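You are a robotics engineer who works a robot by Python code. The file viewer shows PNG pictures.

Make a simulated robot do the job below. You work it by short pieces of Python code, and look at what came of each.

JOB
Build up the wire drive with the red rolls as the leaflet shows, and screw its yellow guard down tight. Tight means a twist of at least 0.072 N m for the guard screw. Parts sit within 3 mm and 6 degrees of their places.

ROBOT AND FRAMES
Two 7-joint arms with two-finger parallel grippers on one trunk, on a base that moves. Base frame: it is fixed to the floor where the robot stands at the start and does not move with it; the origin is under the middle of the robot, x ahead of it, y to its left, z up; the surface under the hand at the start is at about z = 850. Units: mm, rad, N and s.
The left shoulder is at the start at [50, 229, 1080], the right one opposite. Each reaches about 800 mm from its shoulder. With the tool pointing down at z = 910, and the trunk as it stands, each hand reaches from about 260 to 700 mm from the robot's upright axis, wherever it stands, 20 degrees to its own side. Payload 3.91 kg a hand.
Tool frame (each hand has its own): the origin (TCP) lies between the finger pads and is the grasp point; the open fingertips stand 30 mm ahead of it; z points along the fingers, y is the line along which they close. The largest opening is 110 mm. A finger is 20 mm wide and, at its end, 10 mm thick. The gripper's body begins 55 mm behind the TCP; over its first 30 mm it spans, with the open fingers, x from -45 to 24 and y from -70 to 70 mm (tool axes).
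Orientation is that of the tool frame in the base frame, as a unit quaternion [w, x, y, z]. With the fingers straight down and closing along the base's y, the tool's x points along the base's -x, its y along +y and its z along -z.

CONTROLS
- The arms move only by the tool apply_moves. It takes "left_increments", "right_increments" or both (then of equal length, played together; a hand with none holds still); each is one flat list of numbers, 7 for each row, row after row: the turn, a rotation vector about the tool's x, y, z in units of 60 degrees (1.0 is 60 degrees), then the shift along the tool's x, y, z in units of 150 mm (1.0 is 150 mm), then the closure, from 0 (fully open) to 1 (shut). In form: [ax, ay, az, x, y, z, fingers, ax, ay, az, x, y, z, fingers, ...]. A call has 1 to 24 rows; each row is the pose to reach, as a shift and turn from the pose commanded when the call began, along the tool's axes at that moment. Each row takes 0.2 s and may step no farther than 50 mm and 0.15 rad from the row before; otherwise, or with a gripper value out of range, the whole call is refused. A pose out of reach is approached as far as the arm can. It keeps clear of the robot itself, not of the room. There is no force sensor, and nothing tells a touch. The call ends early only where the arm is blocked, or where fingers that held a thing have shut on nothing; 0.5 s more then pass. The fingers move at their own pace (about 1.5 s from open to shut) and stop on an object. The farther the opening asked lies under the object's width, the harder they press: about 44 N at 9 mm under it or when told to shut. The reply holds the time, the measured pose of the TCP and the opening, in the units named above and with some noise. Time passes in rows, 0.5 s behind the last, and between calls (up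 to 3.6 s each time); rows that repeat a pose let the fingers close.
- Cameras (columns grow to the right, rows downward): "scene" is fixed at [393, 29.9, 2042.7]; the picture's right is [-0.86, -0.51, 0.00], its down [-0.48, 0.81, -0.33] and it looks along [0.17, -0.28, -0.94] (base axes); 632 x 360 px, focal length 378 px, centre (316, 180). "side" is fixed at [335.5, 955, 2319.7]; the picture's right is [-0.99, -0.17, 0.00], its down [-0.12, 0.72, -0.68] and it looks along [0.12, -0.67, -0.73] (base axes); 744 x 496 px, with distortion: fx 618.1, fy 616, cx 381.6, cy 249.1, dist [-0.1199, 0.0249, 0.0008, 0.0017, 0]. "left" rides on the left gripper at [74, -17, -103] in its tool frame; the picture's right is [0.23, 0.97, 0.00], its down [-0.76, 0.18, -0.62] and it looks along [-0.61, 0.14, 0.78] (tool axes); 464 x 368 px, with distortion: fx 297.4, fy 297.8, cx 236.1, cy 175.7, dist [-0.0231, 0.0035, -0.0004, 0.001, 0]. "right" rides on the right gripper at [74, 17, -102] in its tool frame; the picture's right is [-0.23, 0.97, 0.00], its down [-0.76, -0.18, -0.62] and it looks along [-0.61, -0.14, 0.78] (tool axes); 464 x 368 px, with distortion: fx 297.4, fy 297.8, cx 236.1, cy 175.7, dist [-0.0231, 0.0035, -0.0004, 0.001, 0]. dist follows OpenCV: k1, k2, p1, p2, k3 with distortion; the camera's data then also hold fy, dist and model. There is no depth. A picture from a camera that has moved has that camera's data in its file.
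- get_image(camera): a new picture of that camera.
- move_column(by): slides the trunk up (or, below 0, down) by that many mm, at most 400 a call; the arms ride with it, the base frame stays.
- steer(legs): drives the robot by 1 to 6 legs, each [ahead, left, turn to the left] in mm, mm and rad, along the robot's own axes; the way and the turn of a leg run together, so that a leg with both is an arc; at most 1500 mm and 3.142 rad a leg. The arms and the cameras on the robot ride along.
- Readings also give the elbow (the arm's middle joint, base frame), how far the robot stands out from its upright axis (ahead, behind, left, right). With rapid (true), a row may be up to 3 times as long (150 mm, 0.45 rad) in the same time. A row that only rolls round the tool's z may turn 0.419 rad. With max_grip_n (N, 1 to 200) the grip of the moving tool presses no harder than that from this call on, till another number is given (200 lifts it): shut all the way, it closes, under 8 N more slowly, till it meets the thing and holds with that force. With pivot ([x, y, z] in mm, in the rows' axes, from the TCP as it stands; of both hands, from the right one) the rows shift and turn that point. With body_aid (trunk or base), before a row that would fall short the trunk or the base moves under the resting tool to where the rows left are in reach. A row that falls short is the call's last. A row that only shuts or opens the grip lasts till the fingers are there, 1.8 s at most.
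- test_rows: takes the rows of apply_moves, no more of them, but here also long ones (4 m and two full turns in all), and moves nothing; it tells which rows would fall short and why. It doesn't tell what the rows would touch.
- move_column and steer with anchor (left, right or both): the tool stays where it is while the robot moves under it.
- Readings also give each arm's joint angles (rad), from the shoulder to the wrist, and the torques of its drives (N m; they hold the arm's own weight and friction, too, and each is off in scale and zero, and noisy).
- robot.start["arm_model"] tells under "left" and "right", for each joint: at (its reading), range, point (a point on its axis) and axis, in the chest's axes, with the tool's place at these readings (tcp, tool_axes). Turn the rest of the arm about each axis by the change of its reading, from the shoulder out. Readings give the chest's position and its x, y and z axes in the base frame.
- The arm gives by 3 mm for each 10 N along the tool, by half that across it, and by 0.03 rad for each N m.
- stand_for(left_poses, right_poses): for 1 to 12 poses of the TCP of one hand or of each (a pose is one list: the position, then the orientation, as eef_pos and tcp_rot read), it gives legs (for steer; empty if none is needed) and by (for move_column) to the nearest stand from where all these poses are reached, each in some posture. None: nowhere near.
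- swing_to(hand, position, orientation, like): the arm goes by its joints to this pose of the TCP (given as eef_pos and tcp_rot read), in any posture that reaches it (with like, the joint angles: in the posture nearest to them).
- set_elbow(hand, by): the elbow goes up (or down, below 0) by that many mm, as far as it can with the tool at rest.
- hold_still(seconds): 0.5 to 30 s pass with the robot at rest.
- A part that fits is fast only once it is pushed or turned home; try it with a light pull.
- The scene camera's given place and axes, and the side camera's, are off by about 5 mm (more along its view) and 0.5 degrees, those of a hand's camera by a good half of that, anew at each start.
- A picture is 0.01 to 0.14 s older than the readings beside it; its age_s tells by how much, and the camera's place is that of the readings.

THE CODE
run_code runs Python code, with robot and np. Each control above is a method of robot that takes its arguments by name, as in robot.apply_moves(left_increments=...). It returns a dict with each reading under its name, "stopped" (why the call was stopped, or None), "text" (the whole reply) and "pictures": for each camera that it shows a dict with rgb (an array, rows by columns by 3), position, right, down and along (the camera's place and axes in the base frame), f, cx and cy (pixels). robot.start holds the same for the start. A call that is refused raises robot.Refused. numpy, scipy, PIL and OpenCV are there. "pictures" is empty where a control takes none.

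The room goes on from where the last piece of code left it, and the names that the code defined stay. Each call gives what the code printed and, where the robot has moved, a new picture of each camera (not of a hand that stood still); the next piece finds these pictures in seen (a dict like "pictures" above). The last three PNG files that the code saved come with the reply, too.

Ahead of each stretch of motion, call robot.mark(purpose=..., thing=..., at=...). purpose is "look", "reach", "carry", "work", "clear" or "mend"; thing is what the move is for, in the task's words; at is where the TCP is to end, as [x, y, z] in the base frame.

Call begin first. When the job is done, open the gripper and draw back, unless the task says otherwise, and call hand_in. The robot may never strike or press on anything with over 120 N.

Request:
begin()

```text
The code runs in /workdir/runs/start0.
clock: 0.0
left_eef_pos: [390.1, 149.2, 1094.9]
left_tcp_rot: [0.001, -0.001, 1.0, 0.0]
left_width: 110.1
left_joint angles: [1.937, 0.677, -1.344, 1.826, -1.157, 1.922, -1.885]
left_joint torques: [9.89, -0.15, 5.8, -1.58, 0.23, -0.07, 0.01]
left_elbow: [288.3, 407.4, 1174.0]
right_eef_pos: [506.2, -211.3, 1078.7]
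right_tcp_rot: [0.0, 0.0, 1.0, 0.0]
right_width: 110.0
right_joint angles: [1.773, 0.621, -1.269, 1.389, -1.473, 2.011, -2.327]
right_joint torques: [13.19, -0.08, 5.44, -0.07, -0.11, -0.15, -0.1]
right_elbow: [305.1, -393.0, 1138.5]
trunk travel left (down, up): [-300.0, 203.0]
robot x, y, heading: [1.1, 0.9, 0.001]
stands out: [555.0, 295.0, 473.0, 465.0]
chest position: [-0.9, -0.9, 1079.3]
chest axes: [[1.0, 0.0, 0.0], [0.0, 1.0, 0.0], [0.0, 0.0, 1.0]]
at 0 s; pictures: scene, right, left, side
```

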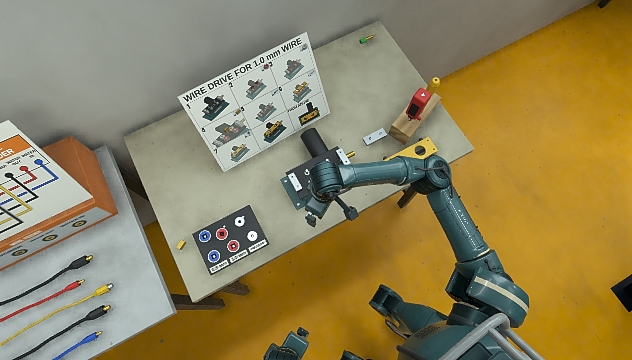

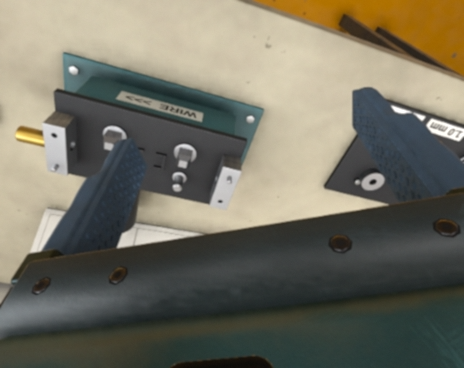

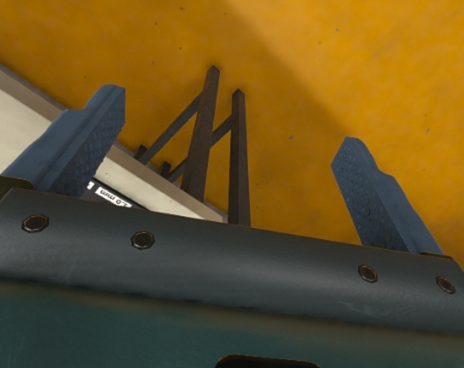

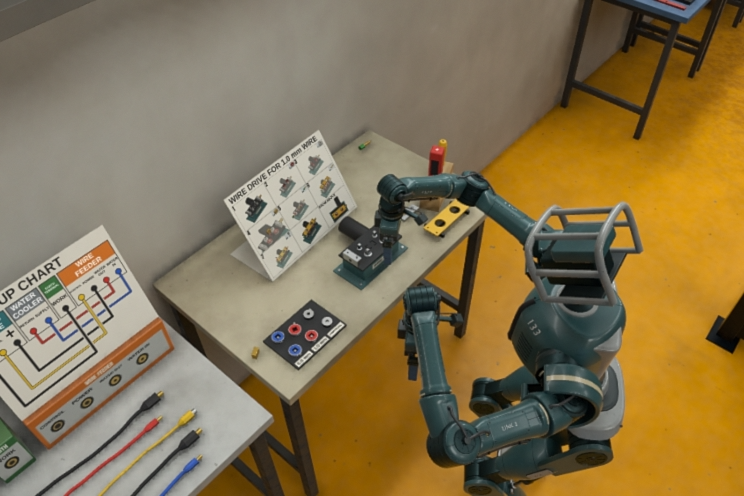

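```python
import cv2, os
from PIL import Image
print(os.getcwd())
print({k:(v if k not in('pictures','text') else None) for k,v in robot.start.items()})
for c,p in robot.start['pictures'].items():
    print(c,{k:v for k,v in p.items() if k!='rgb'})
def crop(rgb,box,s,name,interp=cv2.INTER_CUBIC):
    x0,y0,x1,y1=box
    im=cv2.resize(np.ascontiguousarray(rgb[y0:y1,x0:x1]),None,fx=s,fy=s,interpolation=interp)
    Image.fromarray(np.clip(im,0,255).astype(np.uint8)).save(name)
r=robot.get_image(camera='scene')
print(r.keys())
```

```text
/workdir/runs/start0
{'stopped': None, 'text': None, 'clock': 0.0, 'left_eef_pos': [390.1, 149.2, 1094.9], 'left_tcp_rot': [0.001, -0.001, 1.0, 0.0], 'left_width': 110.1, 'left_joint angles': [1.937, 0.677, -1.344, 1.826, -1.157, 1.922, -1.885], 'left_joint torques': [9.89, -0.15, 5.8, -1.58, 0.23, -0.07, 0.01], 'left_elbow': [288.3, 407.4, 1174.0], 'right_eef_pos': [506.2, -211.3, 1078.7], 'right_tcp_rot': [0.0, 0.0, 1.0, 0.0], 'right_width': 110.0, 'right_joint angles': [1.773, 0.621, -1.269, 1.389, -1.473, 2.011, -2.327], 'right_joint torques': [13.19, -0.08, 5.44, -0.07, -0.11, -0.15, -0.1], 'right_elbow': [305.1, -393.0, 1138.5], 'trunk travel left (down, up)': [-300.0, 203.0], 'robot x, y, heading': [1.1, 0.9, 0.001], 'stands out': [555.0, 295.0, 473.0, 465.0], 'chest position': [-0.9, -0.9, 1079.3], 'chest axes': [[1.0, 0.0, 0.0], [0.0, 1.0, 0.0], [0.0, 0.0, 1.0]], 'pictures': None, 'arm_model': {'left': {'at': [1.93714, 0.67719, -1.3446, 1.82544, -1.15768, 1.92108, -1.88478], 'range': [[-1.15192, 2.96706], [-0.40143, 2.56563], [-2.56563, 2.56563], [0.03491, 2.51327], [-2.86234, 2.86234], [-2.00713, 2.00713], [-3.00197, 3.00197]], 'point': [[50.0, 164.6, 0.0], [50.0, 229.0, 0.0], [117.7, 287.3, 26.0], [285.4, 408.1, 95.1], [329.8, 330.7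, 135.7], [389.1, 148.5, 205.9], [389.2, 148.5, 150.9]], 'axis': [[0.0, -1.0, 0.0], [-0.3582, 0.0, 0.9336], [-0.7276, -0.6266, -0.2792], [0.4803, -0.1747, -0.8595], [-0.2907, 0.8928, -0.344], [0.9507, 0.31, 0.0011], [-0.0014, 0.0005, 1.0]], 'slides': [False, False, False, False, False, False, False], 'tcp': [389.4, 148.4, 15.9], 'tool_axes': [[-1.0, -0.0013, -0.0014], [-0.0013, 1.0, -0.0005], [0.0014, -0.0005, -1.0]]}, 'right': {'at': [1.77273, 0.62221, -1.26938, 1.38998, -1.47323, 2.00992, -2.32617], 'range': [[-1.15192, 2.96706], [-0.40143, 2.56563], [-2.56563, 2.56563], [0.03491, 2.51327], [-2.86234, 2.86234], [-2.00713, 2.00713], [-3.00197, 3.00197]], 'point': [[50.0, -164.6, 0.0], [50.0, -229.0, 0.0], [124.0, -283.2, 15.2], [306.5, -394.2, 58.6], [380.0, -345.2, 101.1], [506.7, -210.9, 187.9], [506.7, -210.9, 132.9]], 'axis': [[0.0, -1.0, 0.0], [0.2005, 0.0, -0.9797], [0.7961, -0.5828, 0.1629], [-0.361, -0.2413, 0.9008], [0.6209, 0.6585, 0.4253], [-0.7276, 0.686, 0.0002], [-0.0001, 0.0002, -1.0]], 'slides': [False, False, False, False, False, False, False], 'tcp': [506.7, -210.8, -2.1], 'tool_axes': [[-1.0, 0.0005, 0.0001], [0.0005, 1.0, 0.0002], [-0.0001, 0.0002, -1.0]]}}}
scene {'position': array([ 393. ,   29.9, 2042.7]), 'right': array([-0.8585, -0.5128,  0.    ]), 'down': array([-0.4845,  0.8112, -0.3274]), 'along': array([ 0.1679, -0.281 , -0.9449]), 'f': 378.1, 'cx': 316.0, 'cy': 180.0, 'age_s': 0.081}
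right {'position': array([ 432.3, -193.5, 1180.6]), 'right': array([ 0.2263,  0.974 , -0.0016]), 'down': array([ 0.7616, -0.1759,  0.6238]), 'along': array([ 0.6074, -0.1423, -0.7815]), 'f': 297.4, 'cx': 236.1, 'cy': 175.7, 'fy': 297.8, 'dist': array([-0.0231,  0.0035, -0.0004,  0.001 ,  0.    ]), 'model': 'radial', 'age_s': 0.027}
left {'position': array([ 315.6,  130.3, 1197.7]), 'right': array([-0.2275,  0.9738, -0.0031]), 'down': array([0.7605, 0.1797, 0.6239]), 'along': array([ 0.6081,  0.1396, -0.7815]), 'f': 297.4, 'cx': 236.1, 'cy': 175.7, 'fy': 297.8, 'dist': array([-0.0231,  0.0035, -0.0004,  0.001 ,  0.    ]), 'model': 'radial', 'age_s': 0.022}
side {'position': array([ 335.5,  955. , 2319.7]), 'right': array([-0.9855, -0.1698,  0.    ]), 'down': array([-0.1246,  0.7232, -0.6793]), 'along': array([ 0.1154, -0.6694, -0.7339]), 'f': 618.1, 'cx': 381.6, 'cy': 249.1, 'fy': 616.0, 'dist': array([-0.1199,  0.0249,  0.0008,  0.0017,  0.    ]), 'model': 'radial', 'age_s': 0.084}
dict_keys(['stopped', 'text', 'taken', 'pictures'])
at 0 s; pictures: none, as the robot has not moved
```

```python
def grab(c,n=8):
    ims=[];p=None
    for i in range(n):
        p=robot.get_image(camera=c)['pictures'][c]
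        ims.append(p['rgb'].astype(np.float32))
    q=dict(p);q['rgb']=np.mean(ims,0)
    return q
S=grab('scene');D=grab('side');R0=grab('right')
print(r['text'])
crop(S['rgb'],(170,25,340,180),6,'a.png',cv2.INTER_LANCZOS4)
crop(D['rgb'],(215,120,370,290),6,'b.png',cv2.INTER_LANCZOS4)
crop(R0['rgb'],(0,20,464,240),3,'c.png',cv2.INTER_LANCZOS4)
```

```text
taken
at 0 s; pictures: a.png, b.png, c.png
```

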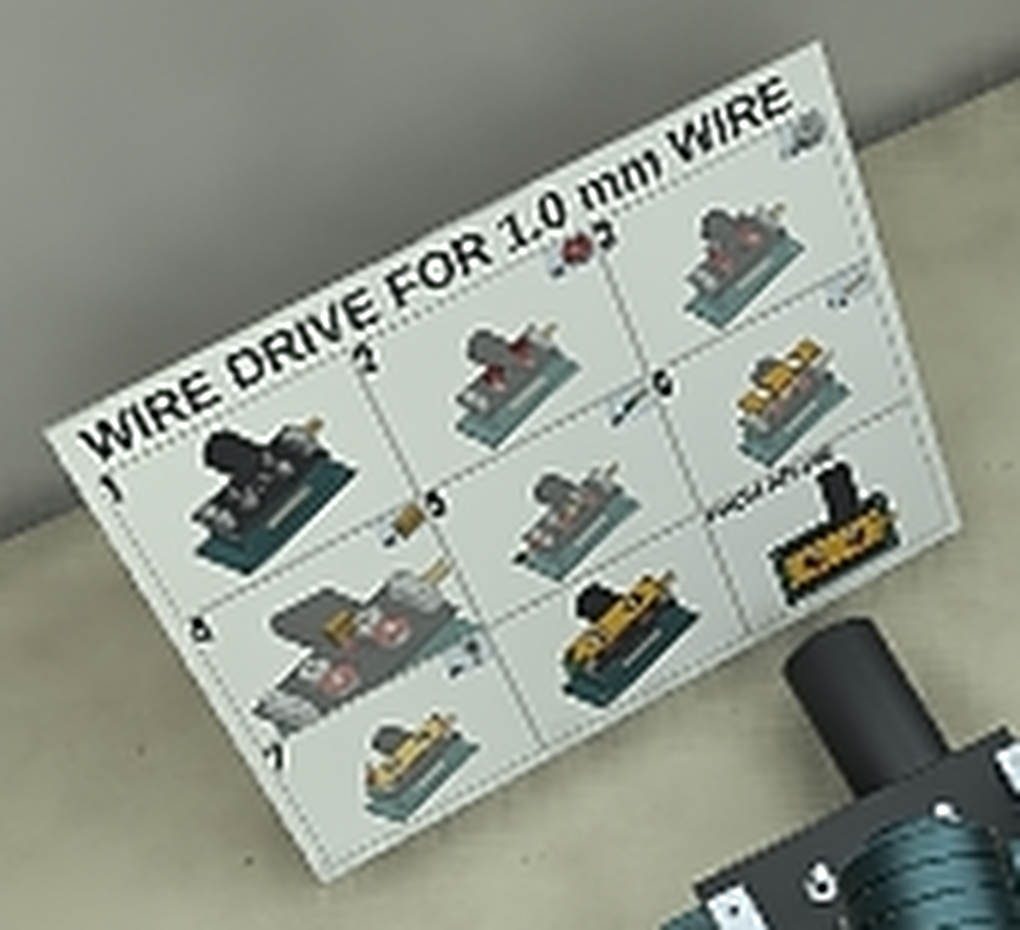

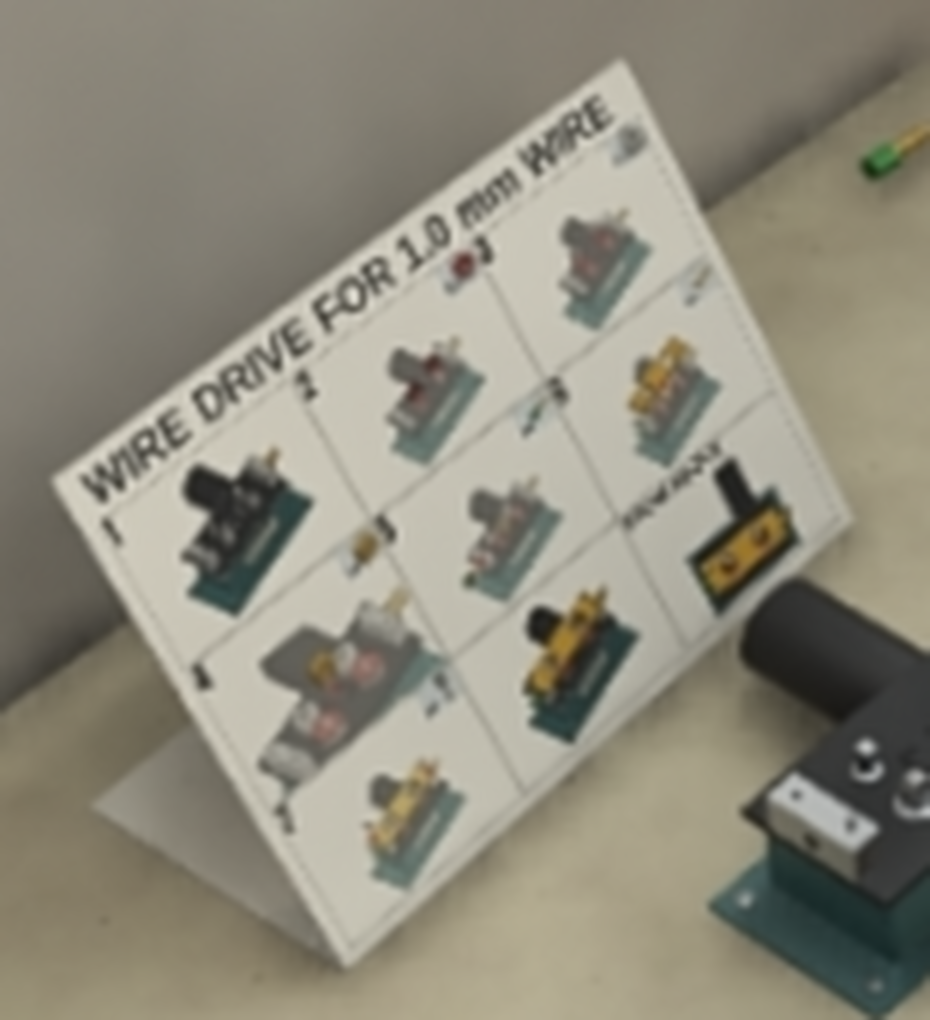

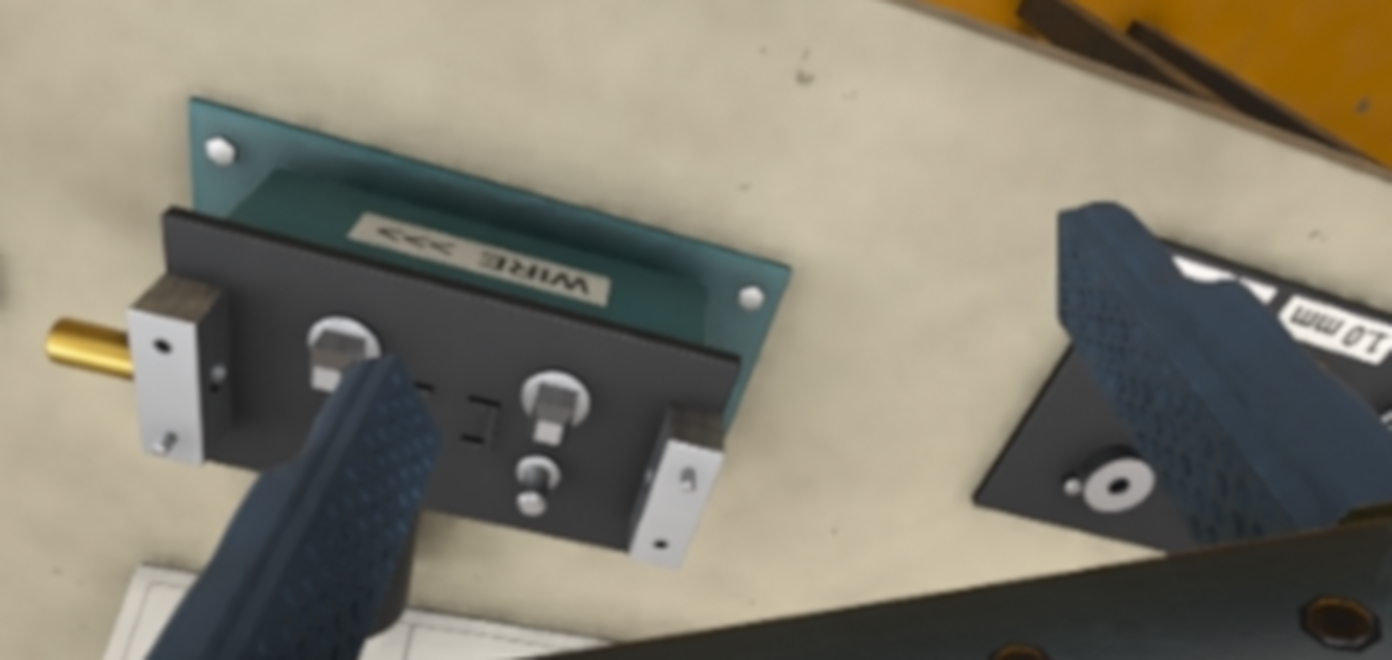

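```python
crop(S['rgb'],(165,190,285,290),8,'a.png',cv2.INTER_LANCZOS4)
crop(S['rgb'],(330,20,470,180),6,'b.png',cv2.INTER_LANCZOS4)
crop(D['rgb'],(320,120,500,300),6,'c.png',cv2.INTER_LANCZOS4)
```

```text
at 0 s; pictures: a.png, b.png, c.png
```

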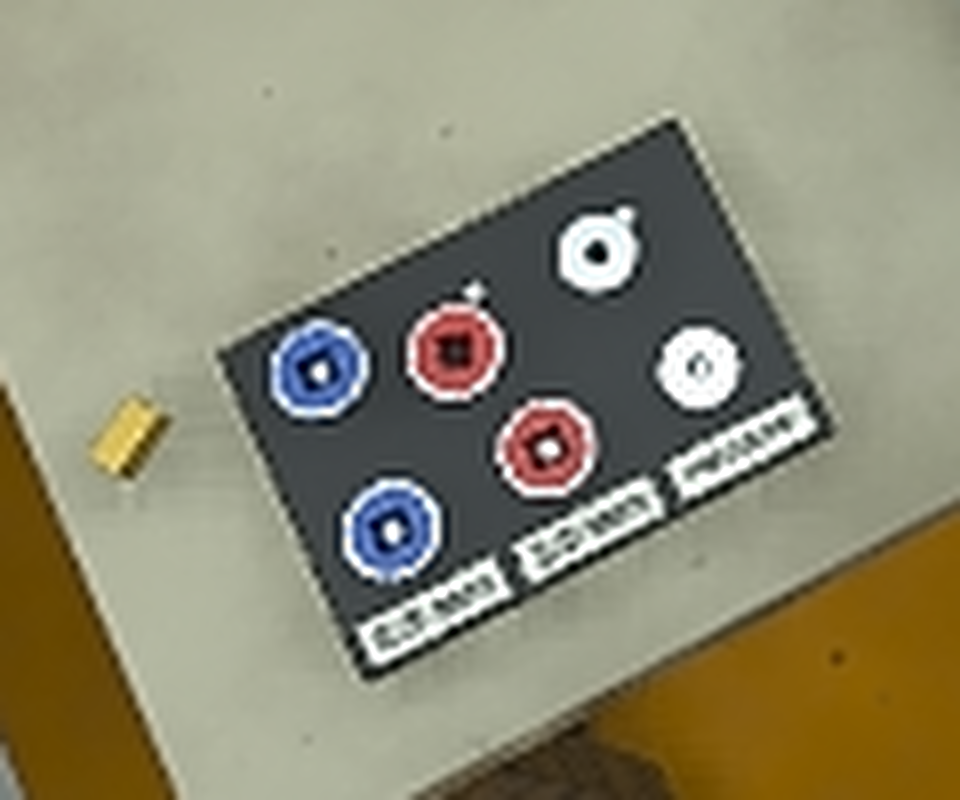

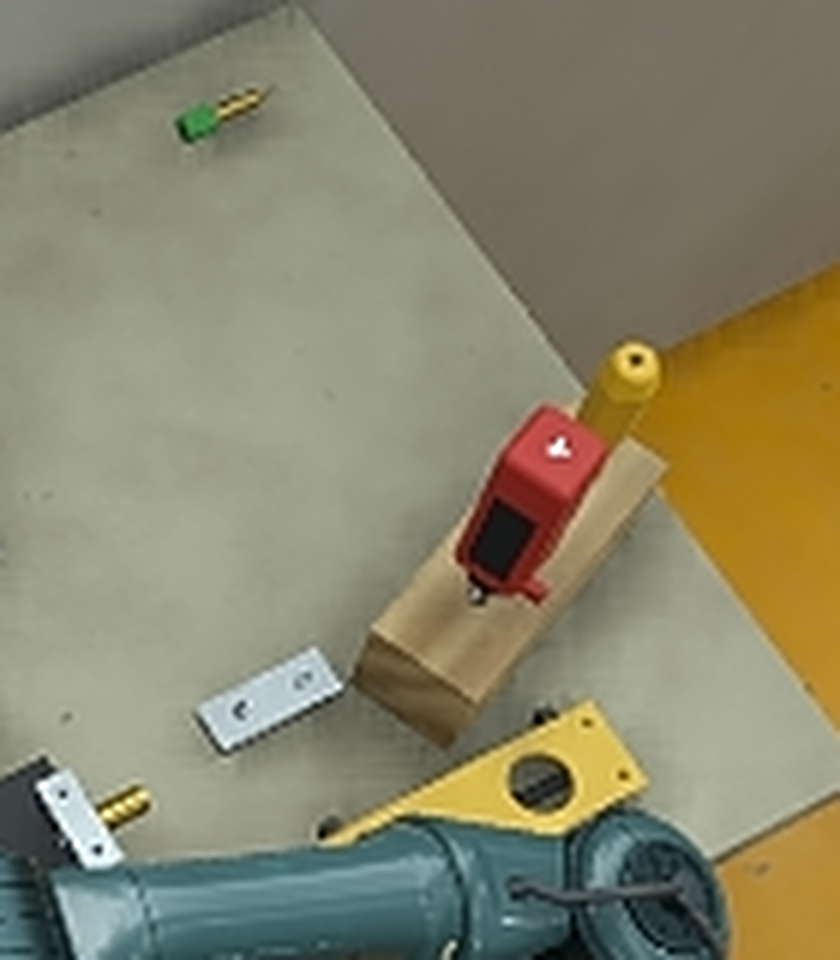

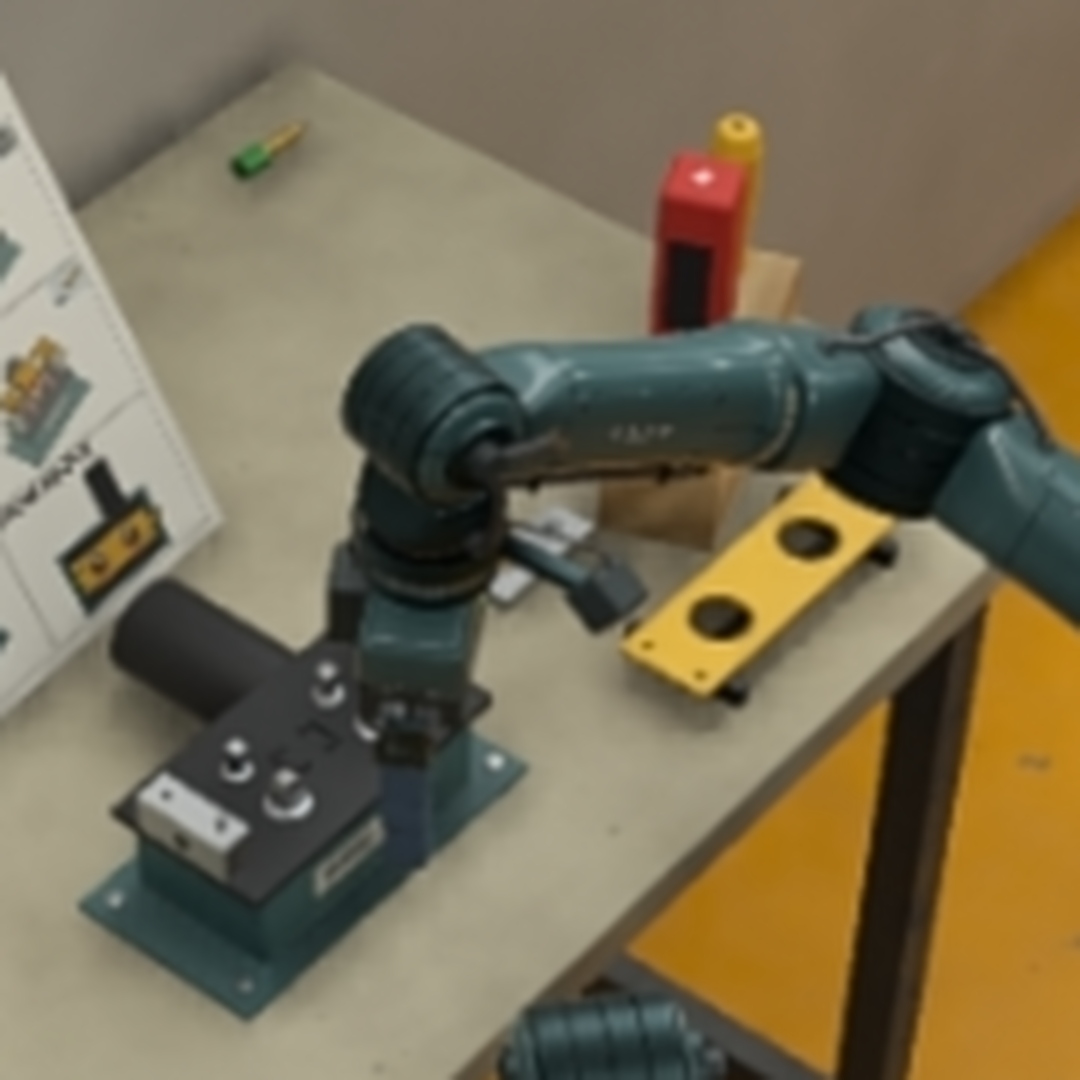

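```python
from scipy.spatial.transform import Rotation as Rot
np.set_printoptions(precision=2,suppress=True,linewidth=160)
def Kd(p):
    K=np.array([[p['f'],0,p['cx']],[0,p.get('fy',p['f']),p['cy']],[0,0,1.]])
    return K,np.array(p.get('dist',np.zeros(5)),float)
def Rc(p):
    M=np.array([p['right'],p['down'],p['along']],float)
    U,_,Vt=np.linalg.svd(M);return U@Vt
def ray(p,uv):
    K,d=Kd(p)
    n=cv2.undistortPoints(np.array(uv,float).reshape(1,1,2),K,d).ravel()
    v=Rc(p).T@np.array([n[0],n[1],1.]);return np.array(p['position'],float),v/np.linalg.norm(v)
def onz(p,uv,z):
    o,v=ray(p,uv);return o+v*(z-o[2])/v[2]
def proj(p,X):
    K,d=Kd(p);X=np.array(X,float).reshape(-1,3)
    Y=(X-p['position'])@Rc(p).T
    uv,_=cv2.projectPoints(Y,np.zeros(3),np.zeros(3),K,d);return uv.reshape(-1,2)
def tri(obs):
    A=np.zeros((3,3));b=np.zeros(3)
    for p,uv in obs:
        o,v=ray(p,uv);M=np.eye(3)-np.outer(v,v);A+=M;b+=M@o
    X=np.linalg.solve(A,b)
    return X,[np.round(proj(p,X)[0]-uv,1) for p,uv in obs]
def unc(uv,box,s): return (box[0]+(uv[0]+.5)/s-.5,box[1]+(uv[1]+.5)/s-.5)
def ortho(p,z,xr,yr,s=2,name=None,grid=50):
    # picture up = +x, picture left = +y
    xs=np.arange(xr[1],xr[0],-1/s);ys=np.arange(yr[1],yr[0],-1/s)
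    Y,X=np.meshgrid(ys,xs);P=np.stack([X,Y,np.full_like(X,z)],-1).reshape(-1,3)
    K,d=Kd(p);C=(P-p['position'])@Rc(p).T
    x=C[:,0]/C[:,2];y=C[:,1]/C[:,2];r2=x*x+y*y;k=1+d[0]*r2+d[1]*r2*r2
    u=K[0,0]*(x*k+2*d[2]*x*y+d[3]*(r2+2*x*x))+K[0,2];v=K[1,1]*(y*k+d[2]*(r2+2*y*y)+2*d[3]*x*y)+K[1,2]
    bad=(C[:,2]<1)|(r2>2.5);u[bad]=-100
    im=cv2.remap(p['rgb'].astype(np.float32),u.reshape(X.shape).astype(np.float32),v.reshape(X.shape).astype(np.float32),cv2.INTER_CUBIC)
    im=np.ascontiguousarray(np.clip(im,0,255).astype(np.uint8))
    if grid:
        ov=im.copy()
        for gx in np.arange(np.ceil(xr[0]/grid)*grid,xr[1],grid):
            r=int(round((xr[1]-gx)*s));cv2.line(ov,(0,r),(im.shape[1],r),(0,255,255),1);cv2.putText(im,str(int(gx)),(2,r-2),0,.45,(255,0,255),1);cv2.putText(ov,str(int(gx)),(2,r-2),0,.45,(255,0,255),1)
        for gy in np.arange(np.ceil(yr[0]/grid)*grid,yr[1],grid):
            c=int(round((yr[1]-gy)*s));cv2.line(ov,(c,0),(c,im.shape[0]),(0,255,255),1);cv2.putText(im,str(int(gy)),(c+2,12),0,.45,(255,0,255),1);cv2.putText(ov,str(int(gy)),(c+2,12),0,.45,(255,0,255),1)
        im=cv2.addWeighted(im,.7,ov,.3,0)
    if name: Image.fromarray(im).save(name)
    return im
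ortho(S,850,(300,950),(-850,250),1.3,'a.png')
ortho(D,850,(300,950),(-850,250),1.3,'b.png')
bS=(330,20);bD=(320,120)
for n,a,b in [('green head',(197,124),(250,160)),('tip',(268,92),(306,124)),('corner',(297,3),(305,62)),('red top',(558,447),(702,177)),('yel top',(635,360),(738,124)),('guard hole',(541,782),(808,538))]:
    print(n,tri([(S,unc(a,bS,6)),(D,unc(b,bD,6))]))
```

```text
green head (array([ 735.72, -891.42,  862.53]), [array([0.7, 0.5]), array([-0.8, -0.3])])
tip (array([ 708.91, -938.43,  859.65]), [array([0.8, 0.6]), array([-0.9, -0.3])])
corner (array([  726.02, -1016.48,   851.53]), [array([1.2, 1. ]), array([-1.4, -0.6])])
red top (array([ 431.94, -648.45, 1074.62]), [array([0.3, 0.1]), array([-0.3, -0. ])])
yel top (array([ 420.28, -732.81, 1049.1 ]), [array([0.7, 0.3]), array([-0.6, -0. ])])
guard hole (array([ 353.49, -590.12,  871.71]), [array([0.7, 0.3]), array([-0.7, -0. ])])
at 0 s; pictures: a.png, b.png
```

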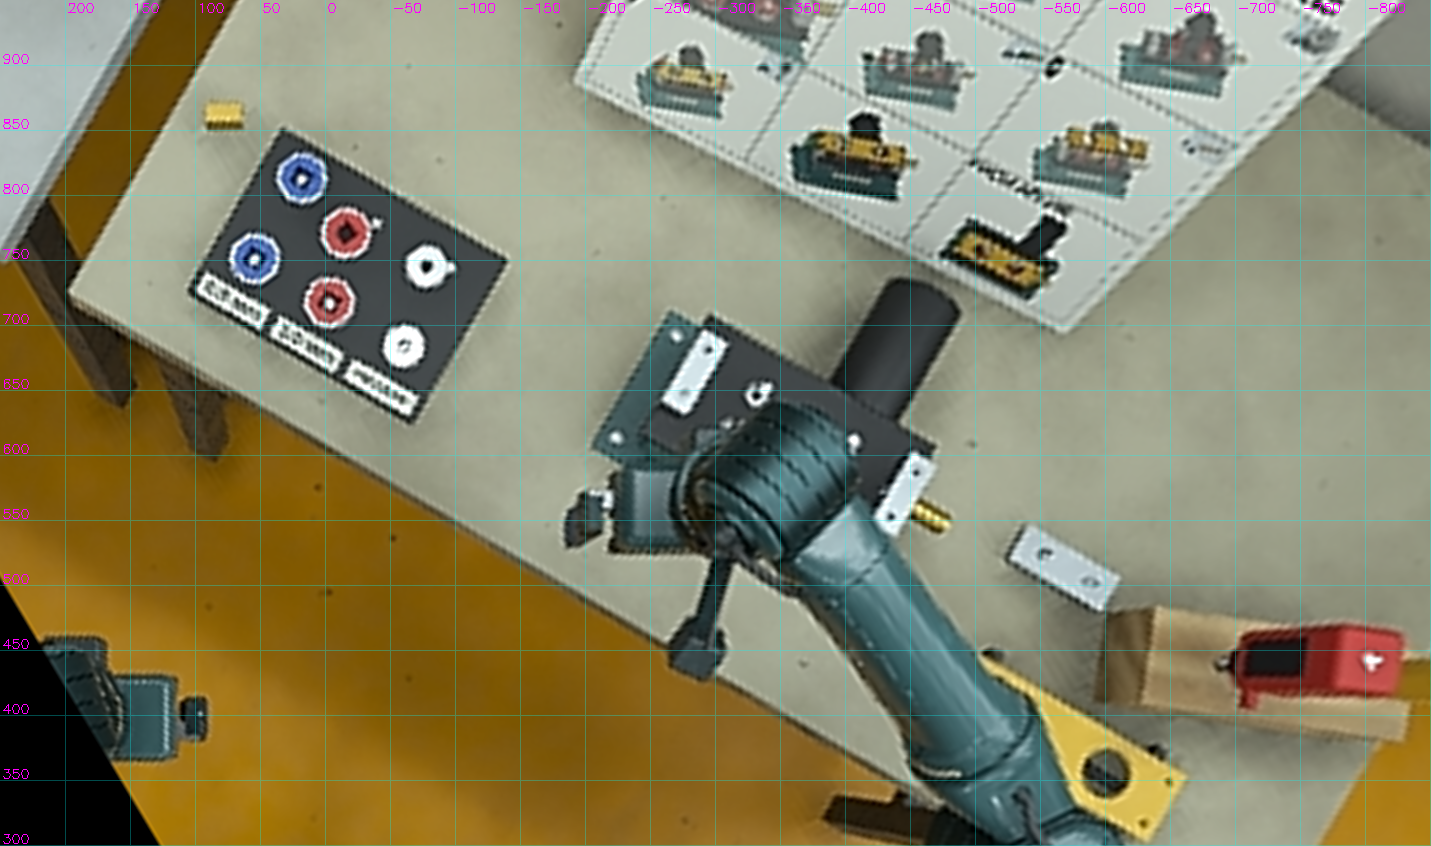

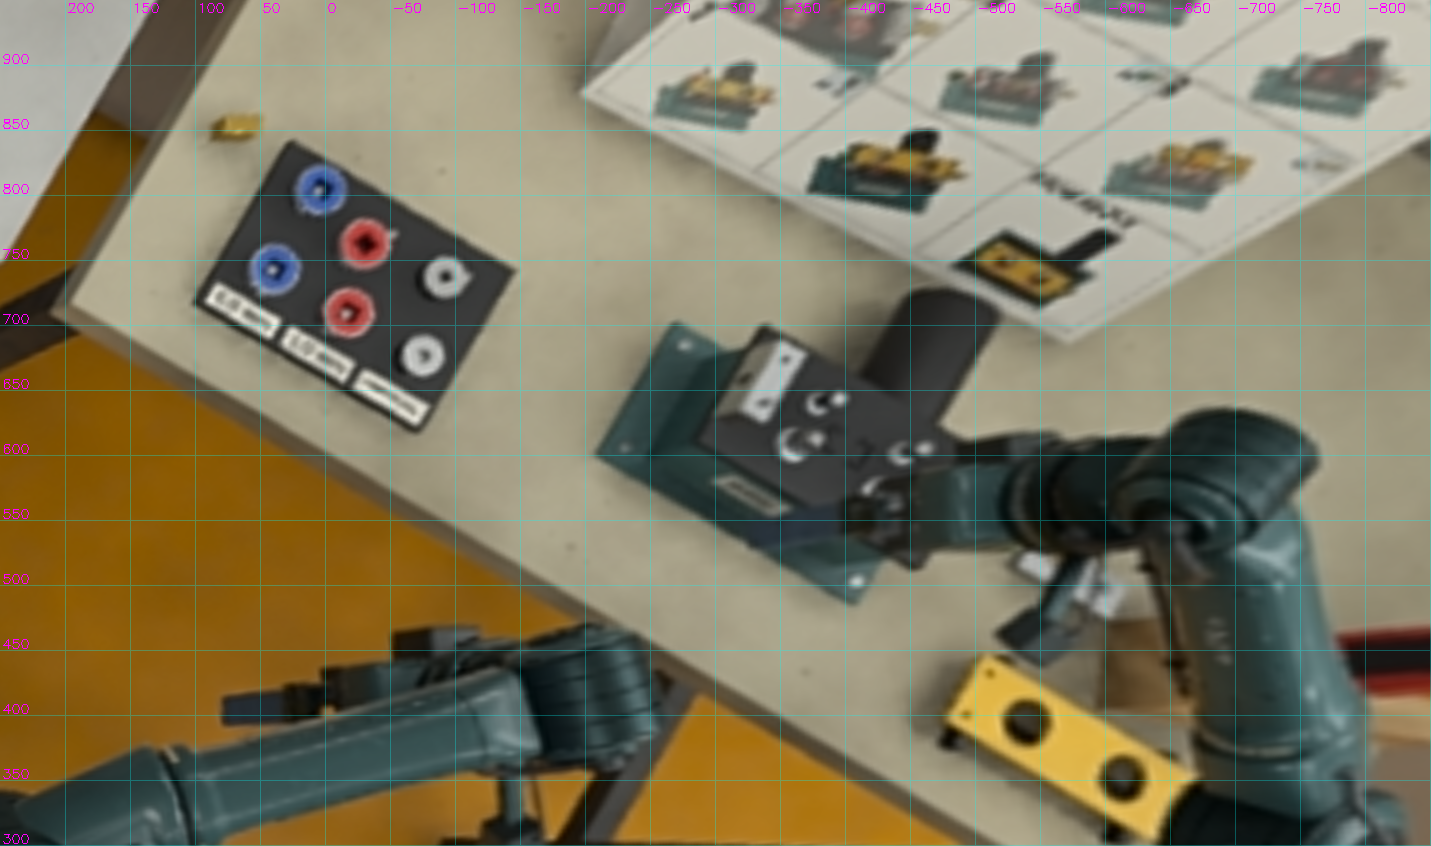

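```python
ps=[robot.get_image(camera='right')['pictures']['right'] for i in range(5)]
for p in ps: print(p['position'],p['along']*100,p['age_s'],np.abs(p['rgb'].astype(float)-ps[0]['rgb']).mean())
cs=[(43,427),(820,40),(960,528),(325,883)];cd=[(52,478),(622,58),(854,521),(346,968)]
LC=[]
for a,b in zip(cs,cd):
    X,e=tri([(S,unc(a,(170,25),6)),(D,unc(b,(215,120),6))]);LC.append(X);print(X,e)
LC=np.array(LC)
def rect(p,O,ex,ey,w,h,s,name=None):
    a,b=np.meshgrid(np.arange(0,w,1/s),np.arange(0,h,1/s))
    P=(O+a[...,None]*ex+b[...,None]*ey).reshape(-1,3)
    K,d=Kd(p);C=(P-p['position'])@Rc(p).T
    x=C[:,0]/C[:,2];y=C[:,1]/C[:,2];r2=x*x+y*y;k=1+d[0]*r2+d[1]*r2*r2
    u=K[0,0]*(x*k+2*d[2]*x*y+d[3]*(r2+2*x*x))+K[0,2];v=K[1,1]*(y*k+d[2]*(r2+2*y*y)+2*d[3]*x*y)+K[1,2]
    u[(C[:,2]<1)|(r2>2.5)]=-100
    im=cv2.remap(p['rgb'].astype(np.float32),u.reshape(a.shape).astype(np.float32),v.reshape(a.shape).astype(np.float32),cv2.INTER_LANCZOS4)
    im=np.clip(im,0,255).astype(np.uint8)
    if name: Image.fromarray(im).save(name)
    return im
ex=LC[1]-LC[0];w=np.linalg.norm(ex);ey=LC[3]-LC[0];h=np.linalg.norm(ey);print(w,h)
rect(S,LC[0],ex/w,ey/h,w,h,3,'a.png');rect(D,LC[0],ex/w,ey/h,w,h,3,'b.png')
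TH=np.radians(-30.7)
RT=Rot.from_euler('z',TH).as_matrix()
def T2B(p): return RT@np.array(p,float)
def B2T(p): return RT.T@np.array(p,float)
print([B2T(x) for x in LC])
crop(D['rgb'],(230,200,680,496),3,'c.png',cv2.INTER_LANCZOS4)
```

```text
[ 432.3 -193.5 1180.6] [ 60.74 -14.23 -78.15] 0.027 0.0
[ 432.3 -193.5 1180.6] [ 60.74 -14.23 -78.15] 0.027 7.226685485382309
[ 432.3 -193.5 1180.6] [ 60.74 -14.23 -78.15] 0.027 3.8639586456771613
[ 432.3 -193.5 1180.6] [ 60.74 -14.23 -78.15] 0.027 12.178297569965018
[ 432.3 -193.5 1180.6] [ 60.74 -14.23 -78.15] 0.027 9.112049444027987
[1012.5  -256.76 1122.34] [array([1.2, 1.3]), array([-1.3, -1. ])]
[ 821.35 -633.93 1118.11] [array([0.6, 0.7]), array([-0.7, -0.4])]
[ 687.3  -562.64  858.62] [array([0.9, 0.7]), array([-1.1, -0.4])]
[ 878.63 -188.66  859.59] [array([0.8, 0.7]), array([-1. , -0.5])]
422.8670486547104 302.64472643883687
[array([1001.68,  296.15, 1122.34]), array([1029.89, -125.75, 1118.11]), array([ 878.23, -132.89,  858.62]), array([851.81, 286.36, 859.59])]
at 0 s; pictures: a.png, b.png, c.png
```

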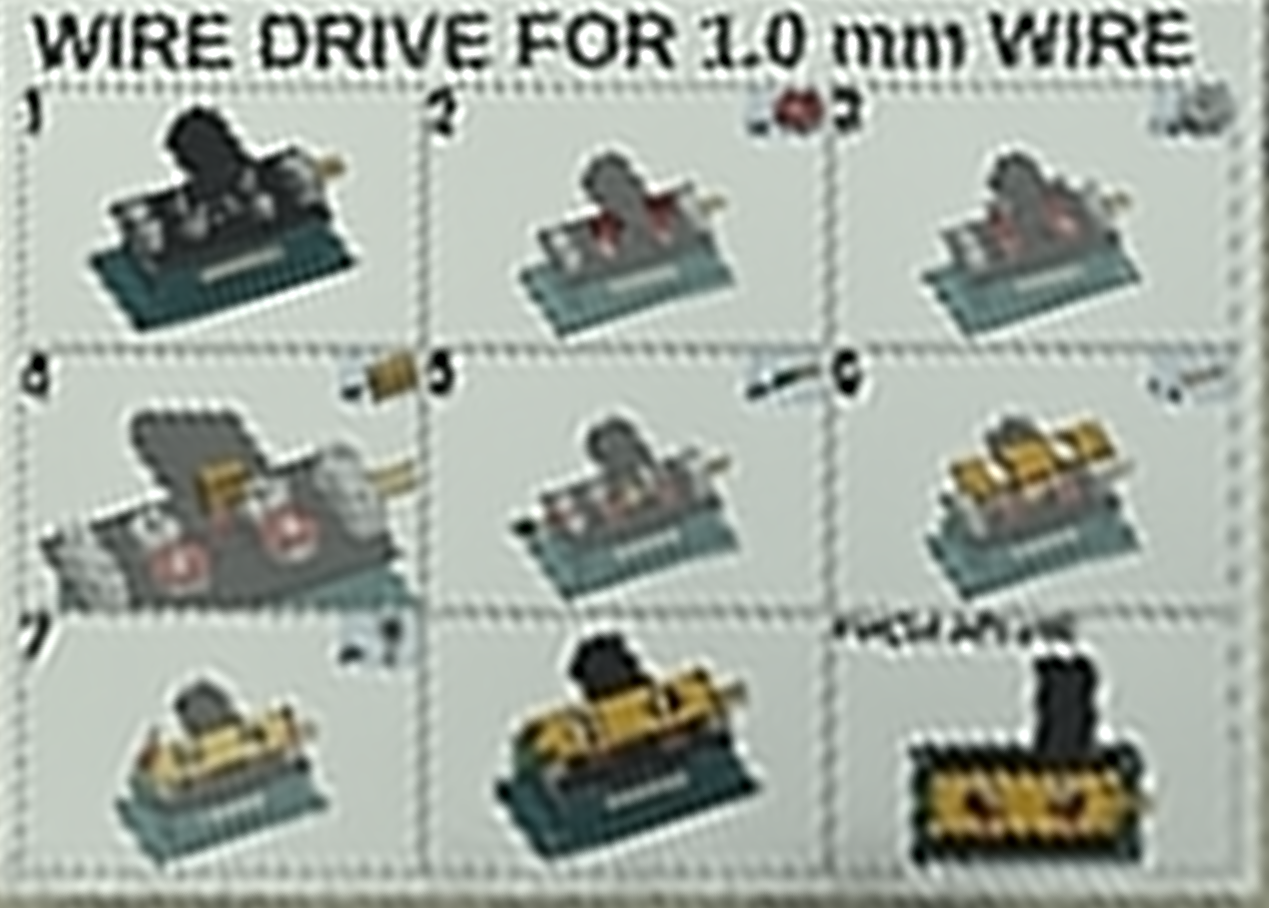

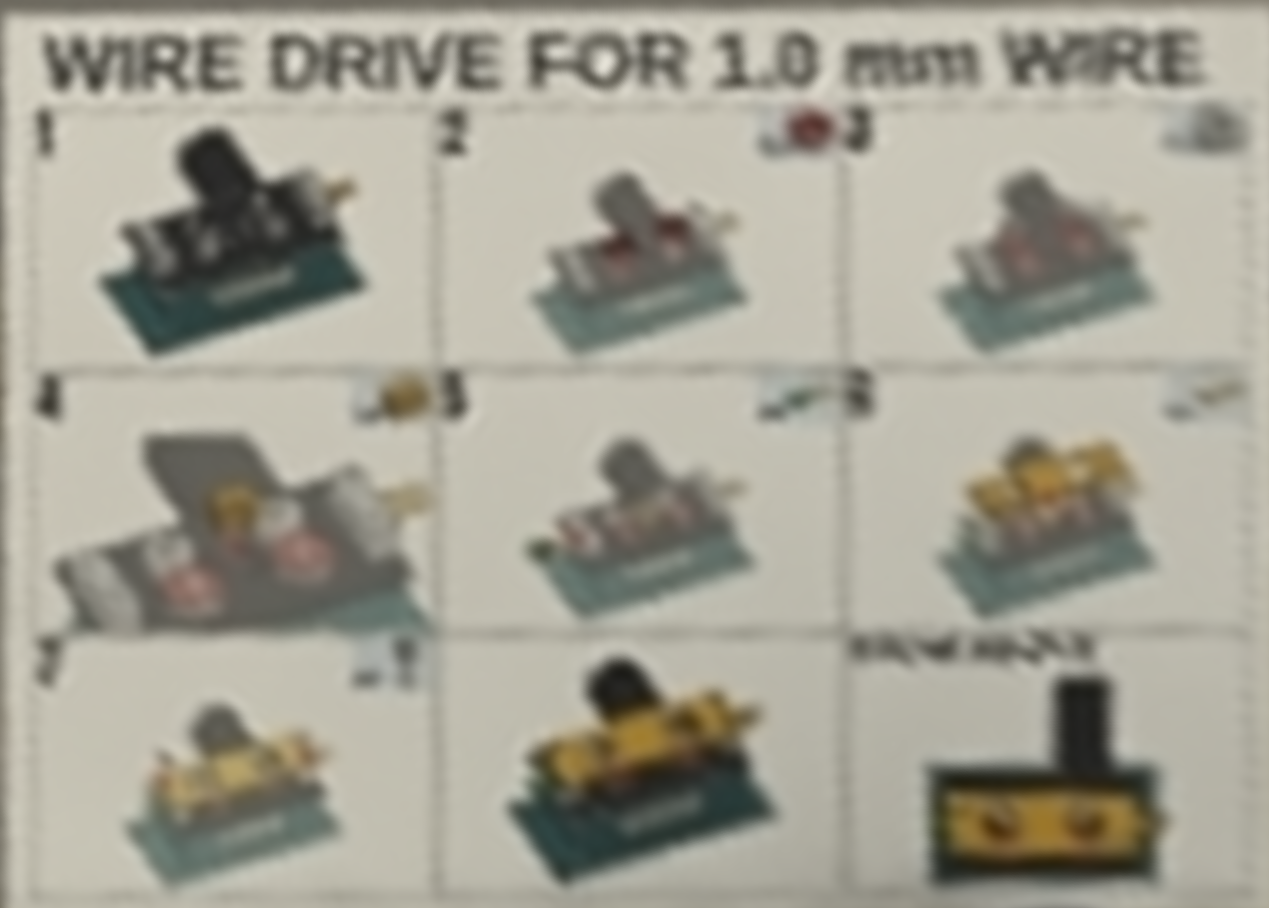

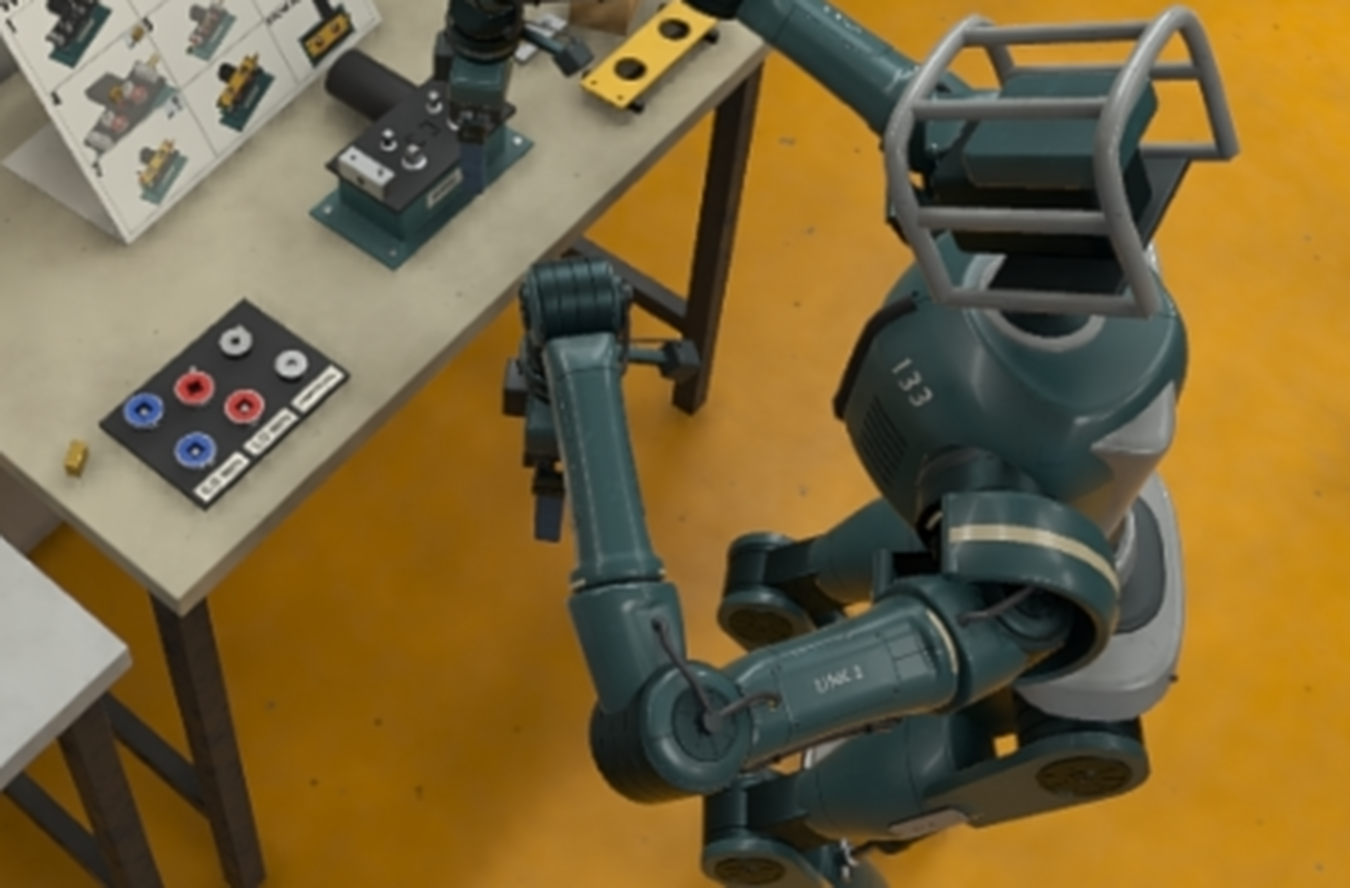

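```python
bR=(0,20)
pts={'Lhole':((660,544),(166,794)),'Lshaft top':((548,432),(284,778)),'Lpin top':((531,502),(236,747)),'plate FL':((740,358),(251,903)),'base FL':((790,267),(248,1016)),'base FR':((191,98),(527,768)),'bolt FL':((750,297),(246,986)),'bolt FR':((220,150),(495,762)),'blockL FL':((722,452),(229,850)),'blockL BL':((678,567),(136,797))}
for n,(a,b) in pts.items():
    X,e=tri([(R0,unc(a,bR,3)),(D,unc(b,bD,6))]);print(n,B2T(X),e)
AM=robot.start['arm_model']
def fk(hand,q):
    m=AM[hand];R=np.eye(3);t=np.zeros(3);P=[]
    for i in range(7):
        a=np.array(m['axis'][i]);p=np.array(m['point'][i]);P.append(R@p+t)
        Ri=Rot.from_rotvec(a/np.linalg.norm(a)*(q[i]-m['at'][i])).as_matrix()
        t=R@(p-Ri@p)+t;R=R@Ri
    return R@np.array(m['tcp'])+t,R@np.array(m['tool_axes']).T,np.array(P)
RDOWN=np.diag([-1.,1,-1])
def Rtool(yaw,pitch=0,roll=0):
    # orientation in table frame; pitch>0: fingers lean forward (away from camera side)
    return Rot.from_euler('z',yaw,degrees=True).as_matrix()@Rot.from_euler('y',-pitch,degrees=True).as_matrix()@Rot.from_euler('x',roll,degrees=True).as_matrix()@RDOWN
def quatB(Rt):
    x,y,z,w=Rot.from_matrix(RT@Rt).as_quat();return [w,x,y,z]
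def poseB(p,R): return [float(x) for x in list(T2B(p))+quatB(R)]
print(robot.stand_for(left_poses=[poseB((695,504,885),Rtool(120)),poseB((700,-25,950),Rtool(0)),poseB((680,18,950),Rtool(90)),poseB((614,300,885),Rtool(0))])['text'])
print(robot.stand_for(right_poses=[poseB((1088,-391,885),Rtool(-90))])['text'])
print(tri([(S,(383,297)),(D,(484,385))]))
```

```text
Lhole [693.12 103.92 945.97] [array([-1.6,  3.2]), array([0.5, 1.2])]
Lshaft top [656.74  55.38 944.08] [array([-1.5,  3.4]), array([0.6, 1. ])]
Lpin top [689.91  55.17 943.22] [array([-1.8,  3.3]), array([0.5, 1.2])]
plate FL [626.07 113.04 920.04] [array([-1.3,  5. ]), array([1.2, 1.3])]
base FL [613.78 131.87 860.16] [array([-0.6,  3.5]), array([1. , 0.8])]
base FR [608.07 -83.63 875.11] [array([0.7, 2.6]), array([0.7, 0.3])]
bolt FL [627.34 120.03 863.88] [array([-0.4,  2.1]), array([0.6, 0.6])]
bolt FR [622.95 -74.54 876.33] [array([0.2, 2.4]), array([0.6, 0.4])]
blockL FL [643.05 112.06 948.69] [array([-1.1,  2.9]), array([0.6, 0.8])]
blockL BL [704.53 113.97 943.86] [array([-1.6,  3.2]), array([0.5, 1.2])]
legs: [[300.0, -150.0, 0.0], [0.0, 0.0, -0.262]]
by: 0.0
legs: [[75.0, -975.0, 0.0], [0.0, 0.0, 1.047]]
by: 0.0
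(array([ 185.98, -149.59,  496.79]), [array([2.1, 1. ]), array([-2.6,  0. ])])
at 0 s; pictures: scene, side
```

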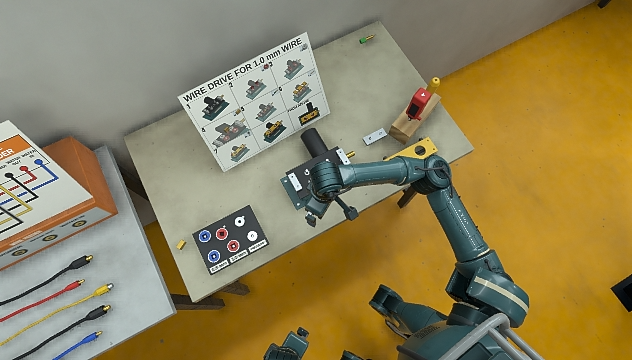

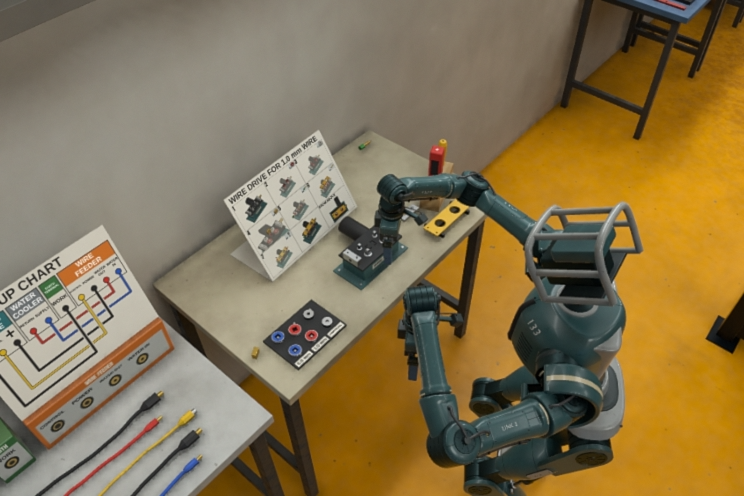

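```python
ST={'r':robot.start}
LOG=[]
def meas(hand,r=None):
    r=r or ST['r'];w,x,y,z=r[hand+'_tcp_rot']
    return B2T(r[hand+'_eef_pos']),RT.T@Rot.from_quat([x,y,z,w]).as_matrix()
def ypr(R):
    a=Rot.from_matrix(R@RDOWN.T).as_euler('ZYX',degrees=True);return np.array([a[0],-a[1],a[2]])
CMD={};GRIP={'left':0.,'right':0.}
def sync(h): CMD[h]=meas(h)
def show(hands=('left','right')):
    r=ST['r']
    for h in hands:
        p,R=meas(h);print(h,'pos',p,'ypr',ypr(R),'w',r[h+'_width'],'| cmd',CMD[h][0],ypr(CMD[h][1]))
        print('   q',r[h+'_joint angles'],'tq',r[h+'_joint torques'],'elbow',B2T(r[h+'_elbow']))
    print('t',r['clock'],'stopped',r['stopped'],'chest',B2T(r['chest position']))
def drive_to(u,v,hd):
    x,y,th=ST['r']['robot x, y, heading'];tg=T2B((u,v,0))[:2]
    d=Rot.from_euler('z',-th).as_matrix()[:2,:2]@(tg-[x,y]);t=TH+np.radians(hd)-th
    V=np.eye(2) if abs(t)<1e-4 else np.array([[np.sin(t),-(1-np.cos(t))],[1-np.cos(t),np.sin(t)]])/t
    a=np.linalg.solve(V,d)
    r=robot.steer(legs=[[float(a[0]),float(a[1]),float(t)]]);ST['r']=r;LOG.append(r);sync('left');sync('right');return r
def mark(purpose,thing,p): robot.mark(purpose=purpose,thing=thing,at=[round(float(x),1) for x in T2B(p)])
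mark('reach','red roll',(625,229,1095))
r=drive_to(235,80,0);print(r['text']);show()
```

```text
clock: 2.1
left_eef_pos: [654.4, -120.4, 1096.4]
left_tcp_rot: [0.001, 0.261, 0.965, 0.0]
left_width: 110.1
left_joint angles: [1.937, 0.677, -1.344, 1.826, -1.157, 1.922, -1.885]
left_joint torques: [9.95, 0.28, 5.89, -1.51, 0.22, -0.03, 0.01]
left_elbow: [694.5, 154.6, 1177.5]
right_eef_pos: [573.8, -489.6, 1077.3]
right_tcp_rot: [0.0, 0.262, 0.965, 0.0]
right_width: 110.0
right_joint angles: [1.773, 0.621, -1.269, 1.389, -1.473, 2.011, -2.327]
right_joint torques: [13.13, -0.11, 5.51, 0.03, -0.09, -0.16, -0.07]
right_elbow: [307.0, -546.0, 1139.4]
trunk travel left (down, up): [-300.0, 203.0]
robot x, y, heading: [241.3, -50.3, -0.534]
stands out: [555.0, 295.0, 473.0, 465.0]
chest position: [243.2, -50.8, 1078.8]
chest axes: [[0.8631, -0.505, -0.0002], [0.505, 0.8631, 0.0001], [0.0001, -0.0002, 1.0]]
left pos [ 624.16  230.57 1096.4 ] ypr [0.43 0.11 0.03] w 110.1 | cmd [ 624.16  230.57 1096.4 ] [0.43 0.11 0.03]
   q [1.937, 0.677, -1.344, 1.826, -1.157, 1.922, -1.885] tq [9.95, 0.28, 5.89, -1.51, 0.22, -0.03, 0.01] elbow [ 518.24  487.51 1177.5 ]
right pos [ 743.35 -128.03 1077.3 ] ypr [ 0.32 -0.    0.  ] w 110.0 | cmd [ 743.35 -128.03 1077.3 ] [ 0.32 -0.    0.  ]
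   q [1.773, 0.621, -1.269, 1.389, -1.473, 2.011, -2.327] tq [13.13, -0.11, 5.51, 0.03, -0.09, -0.16, -0.07] elbow [ 542.73 -312.74 1139.4 ]
t 2.1 stopped None chest [ 235.05   80.48 1078.8 ]
at 2 s; pictures: scene, right, left, side
```

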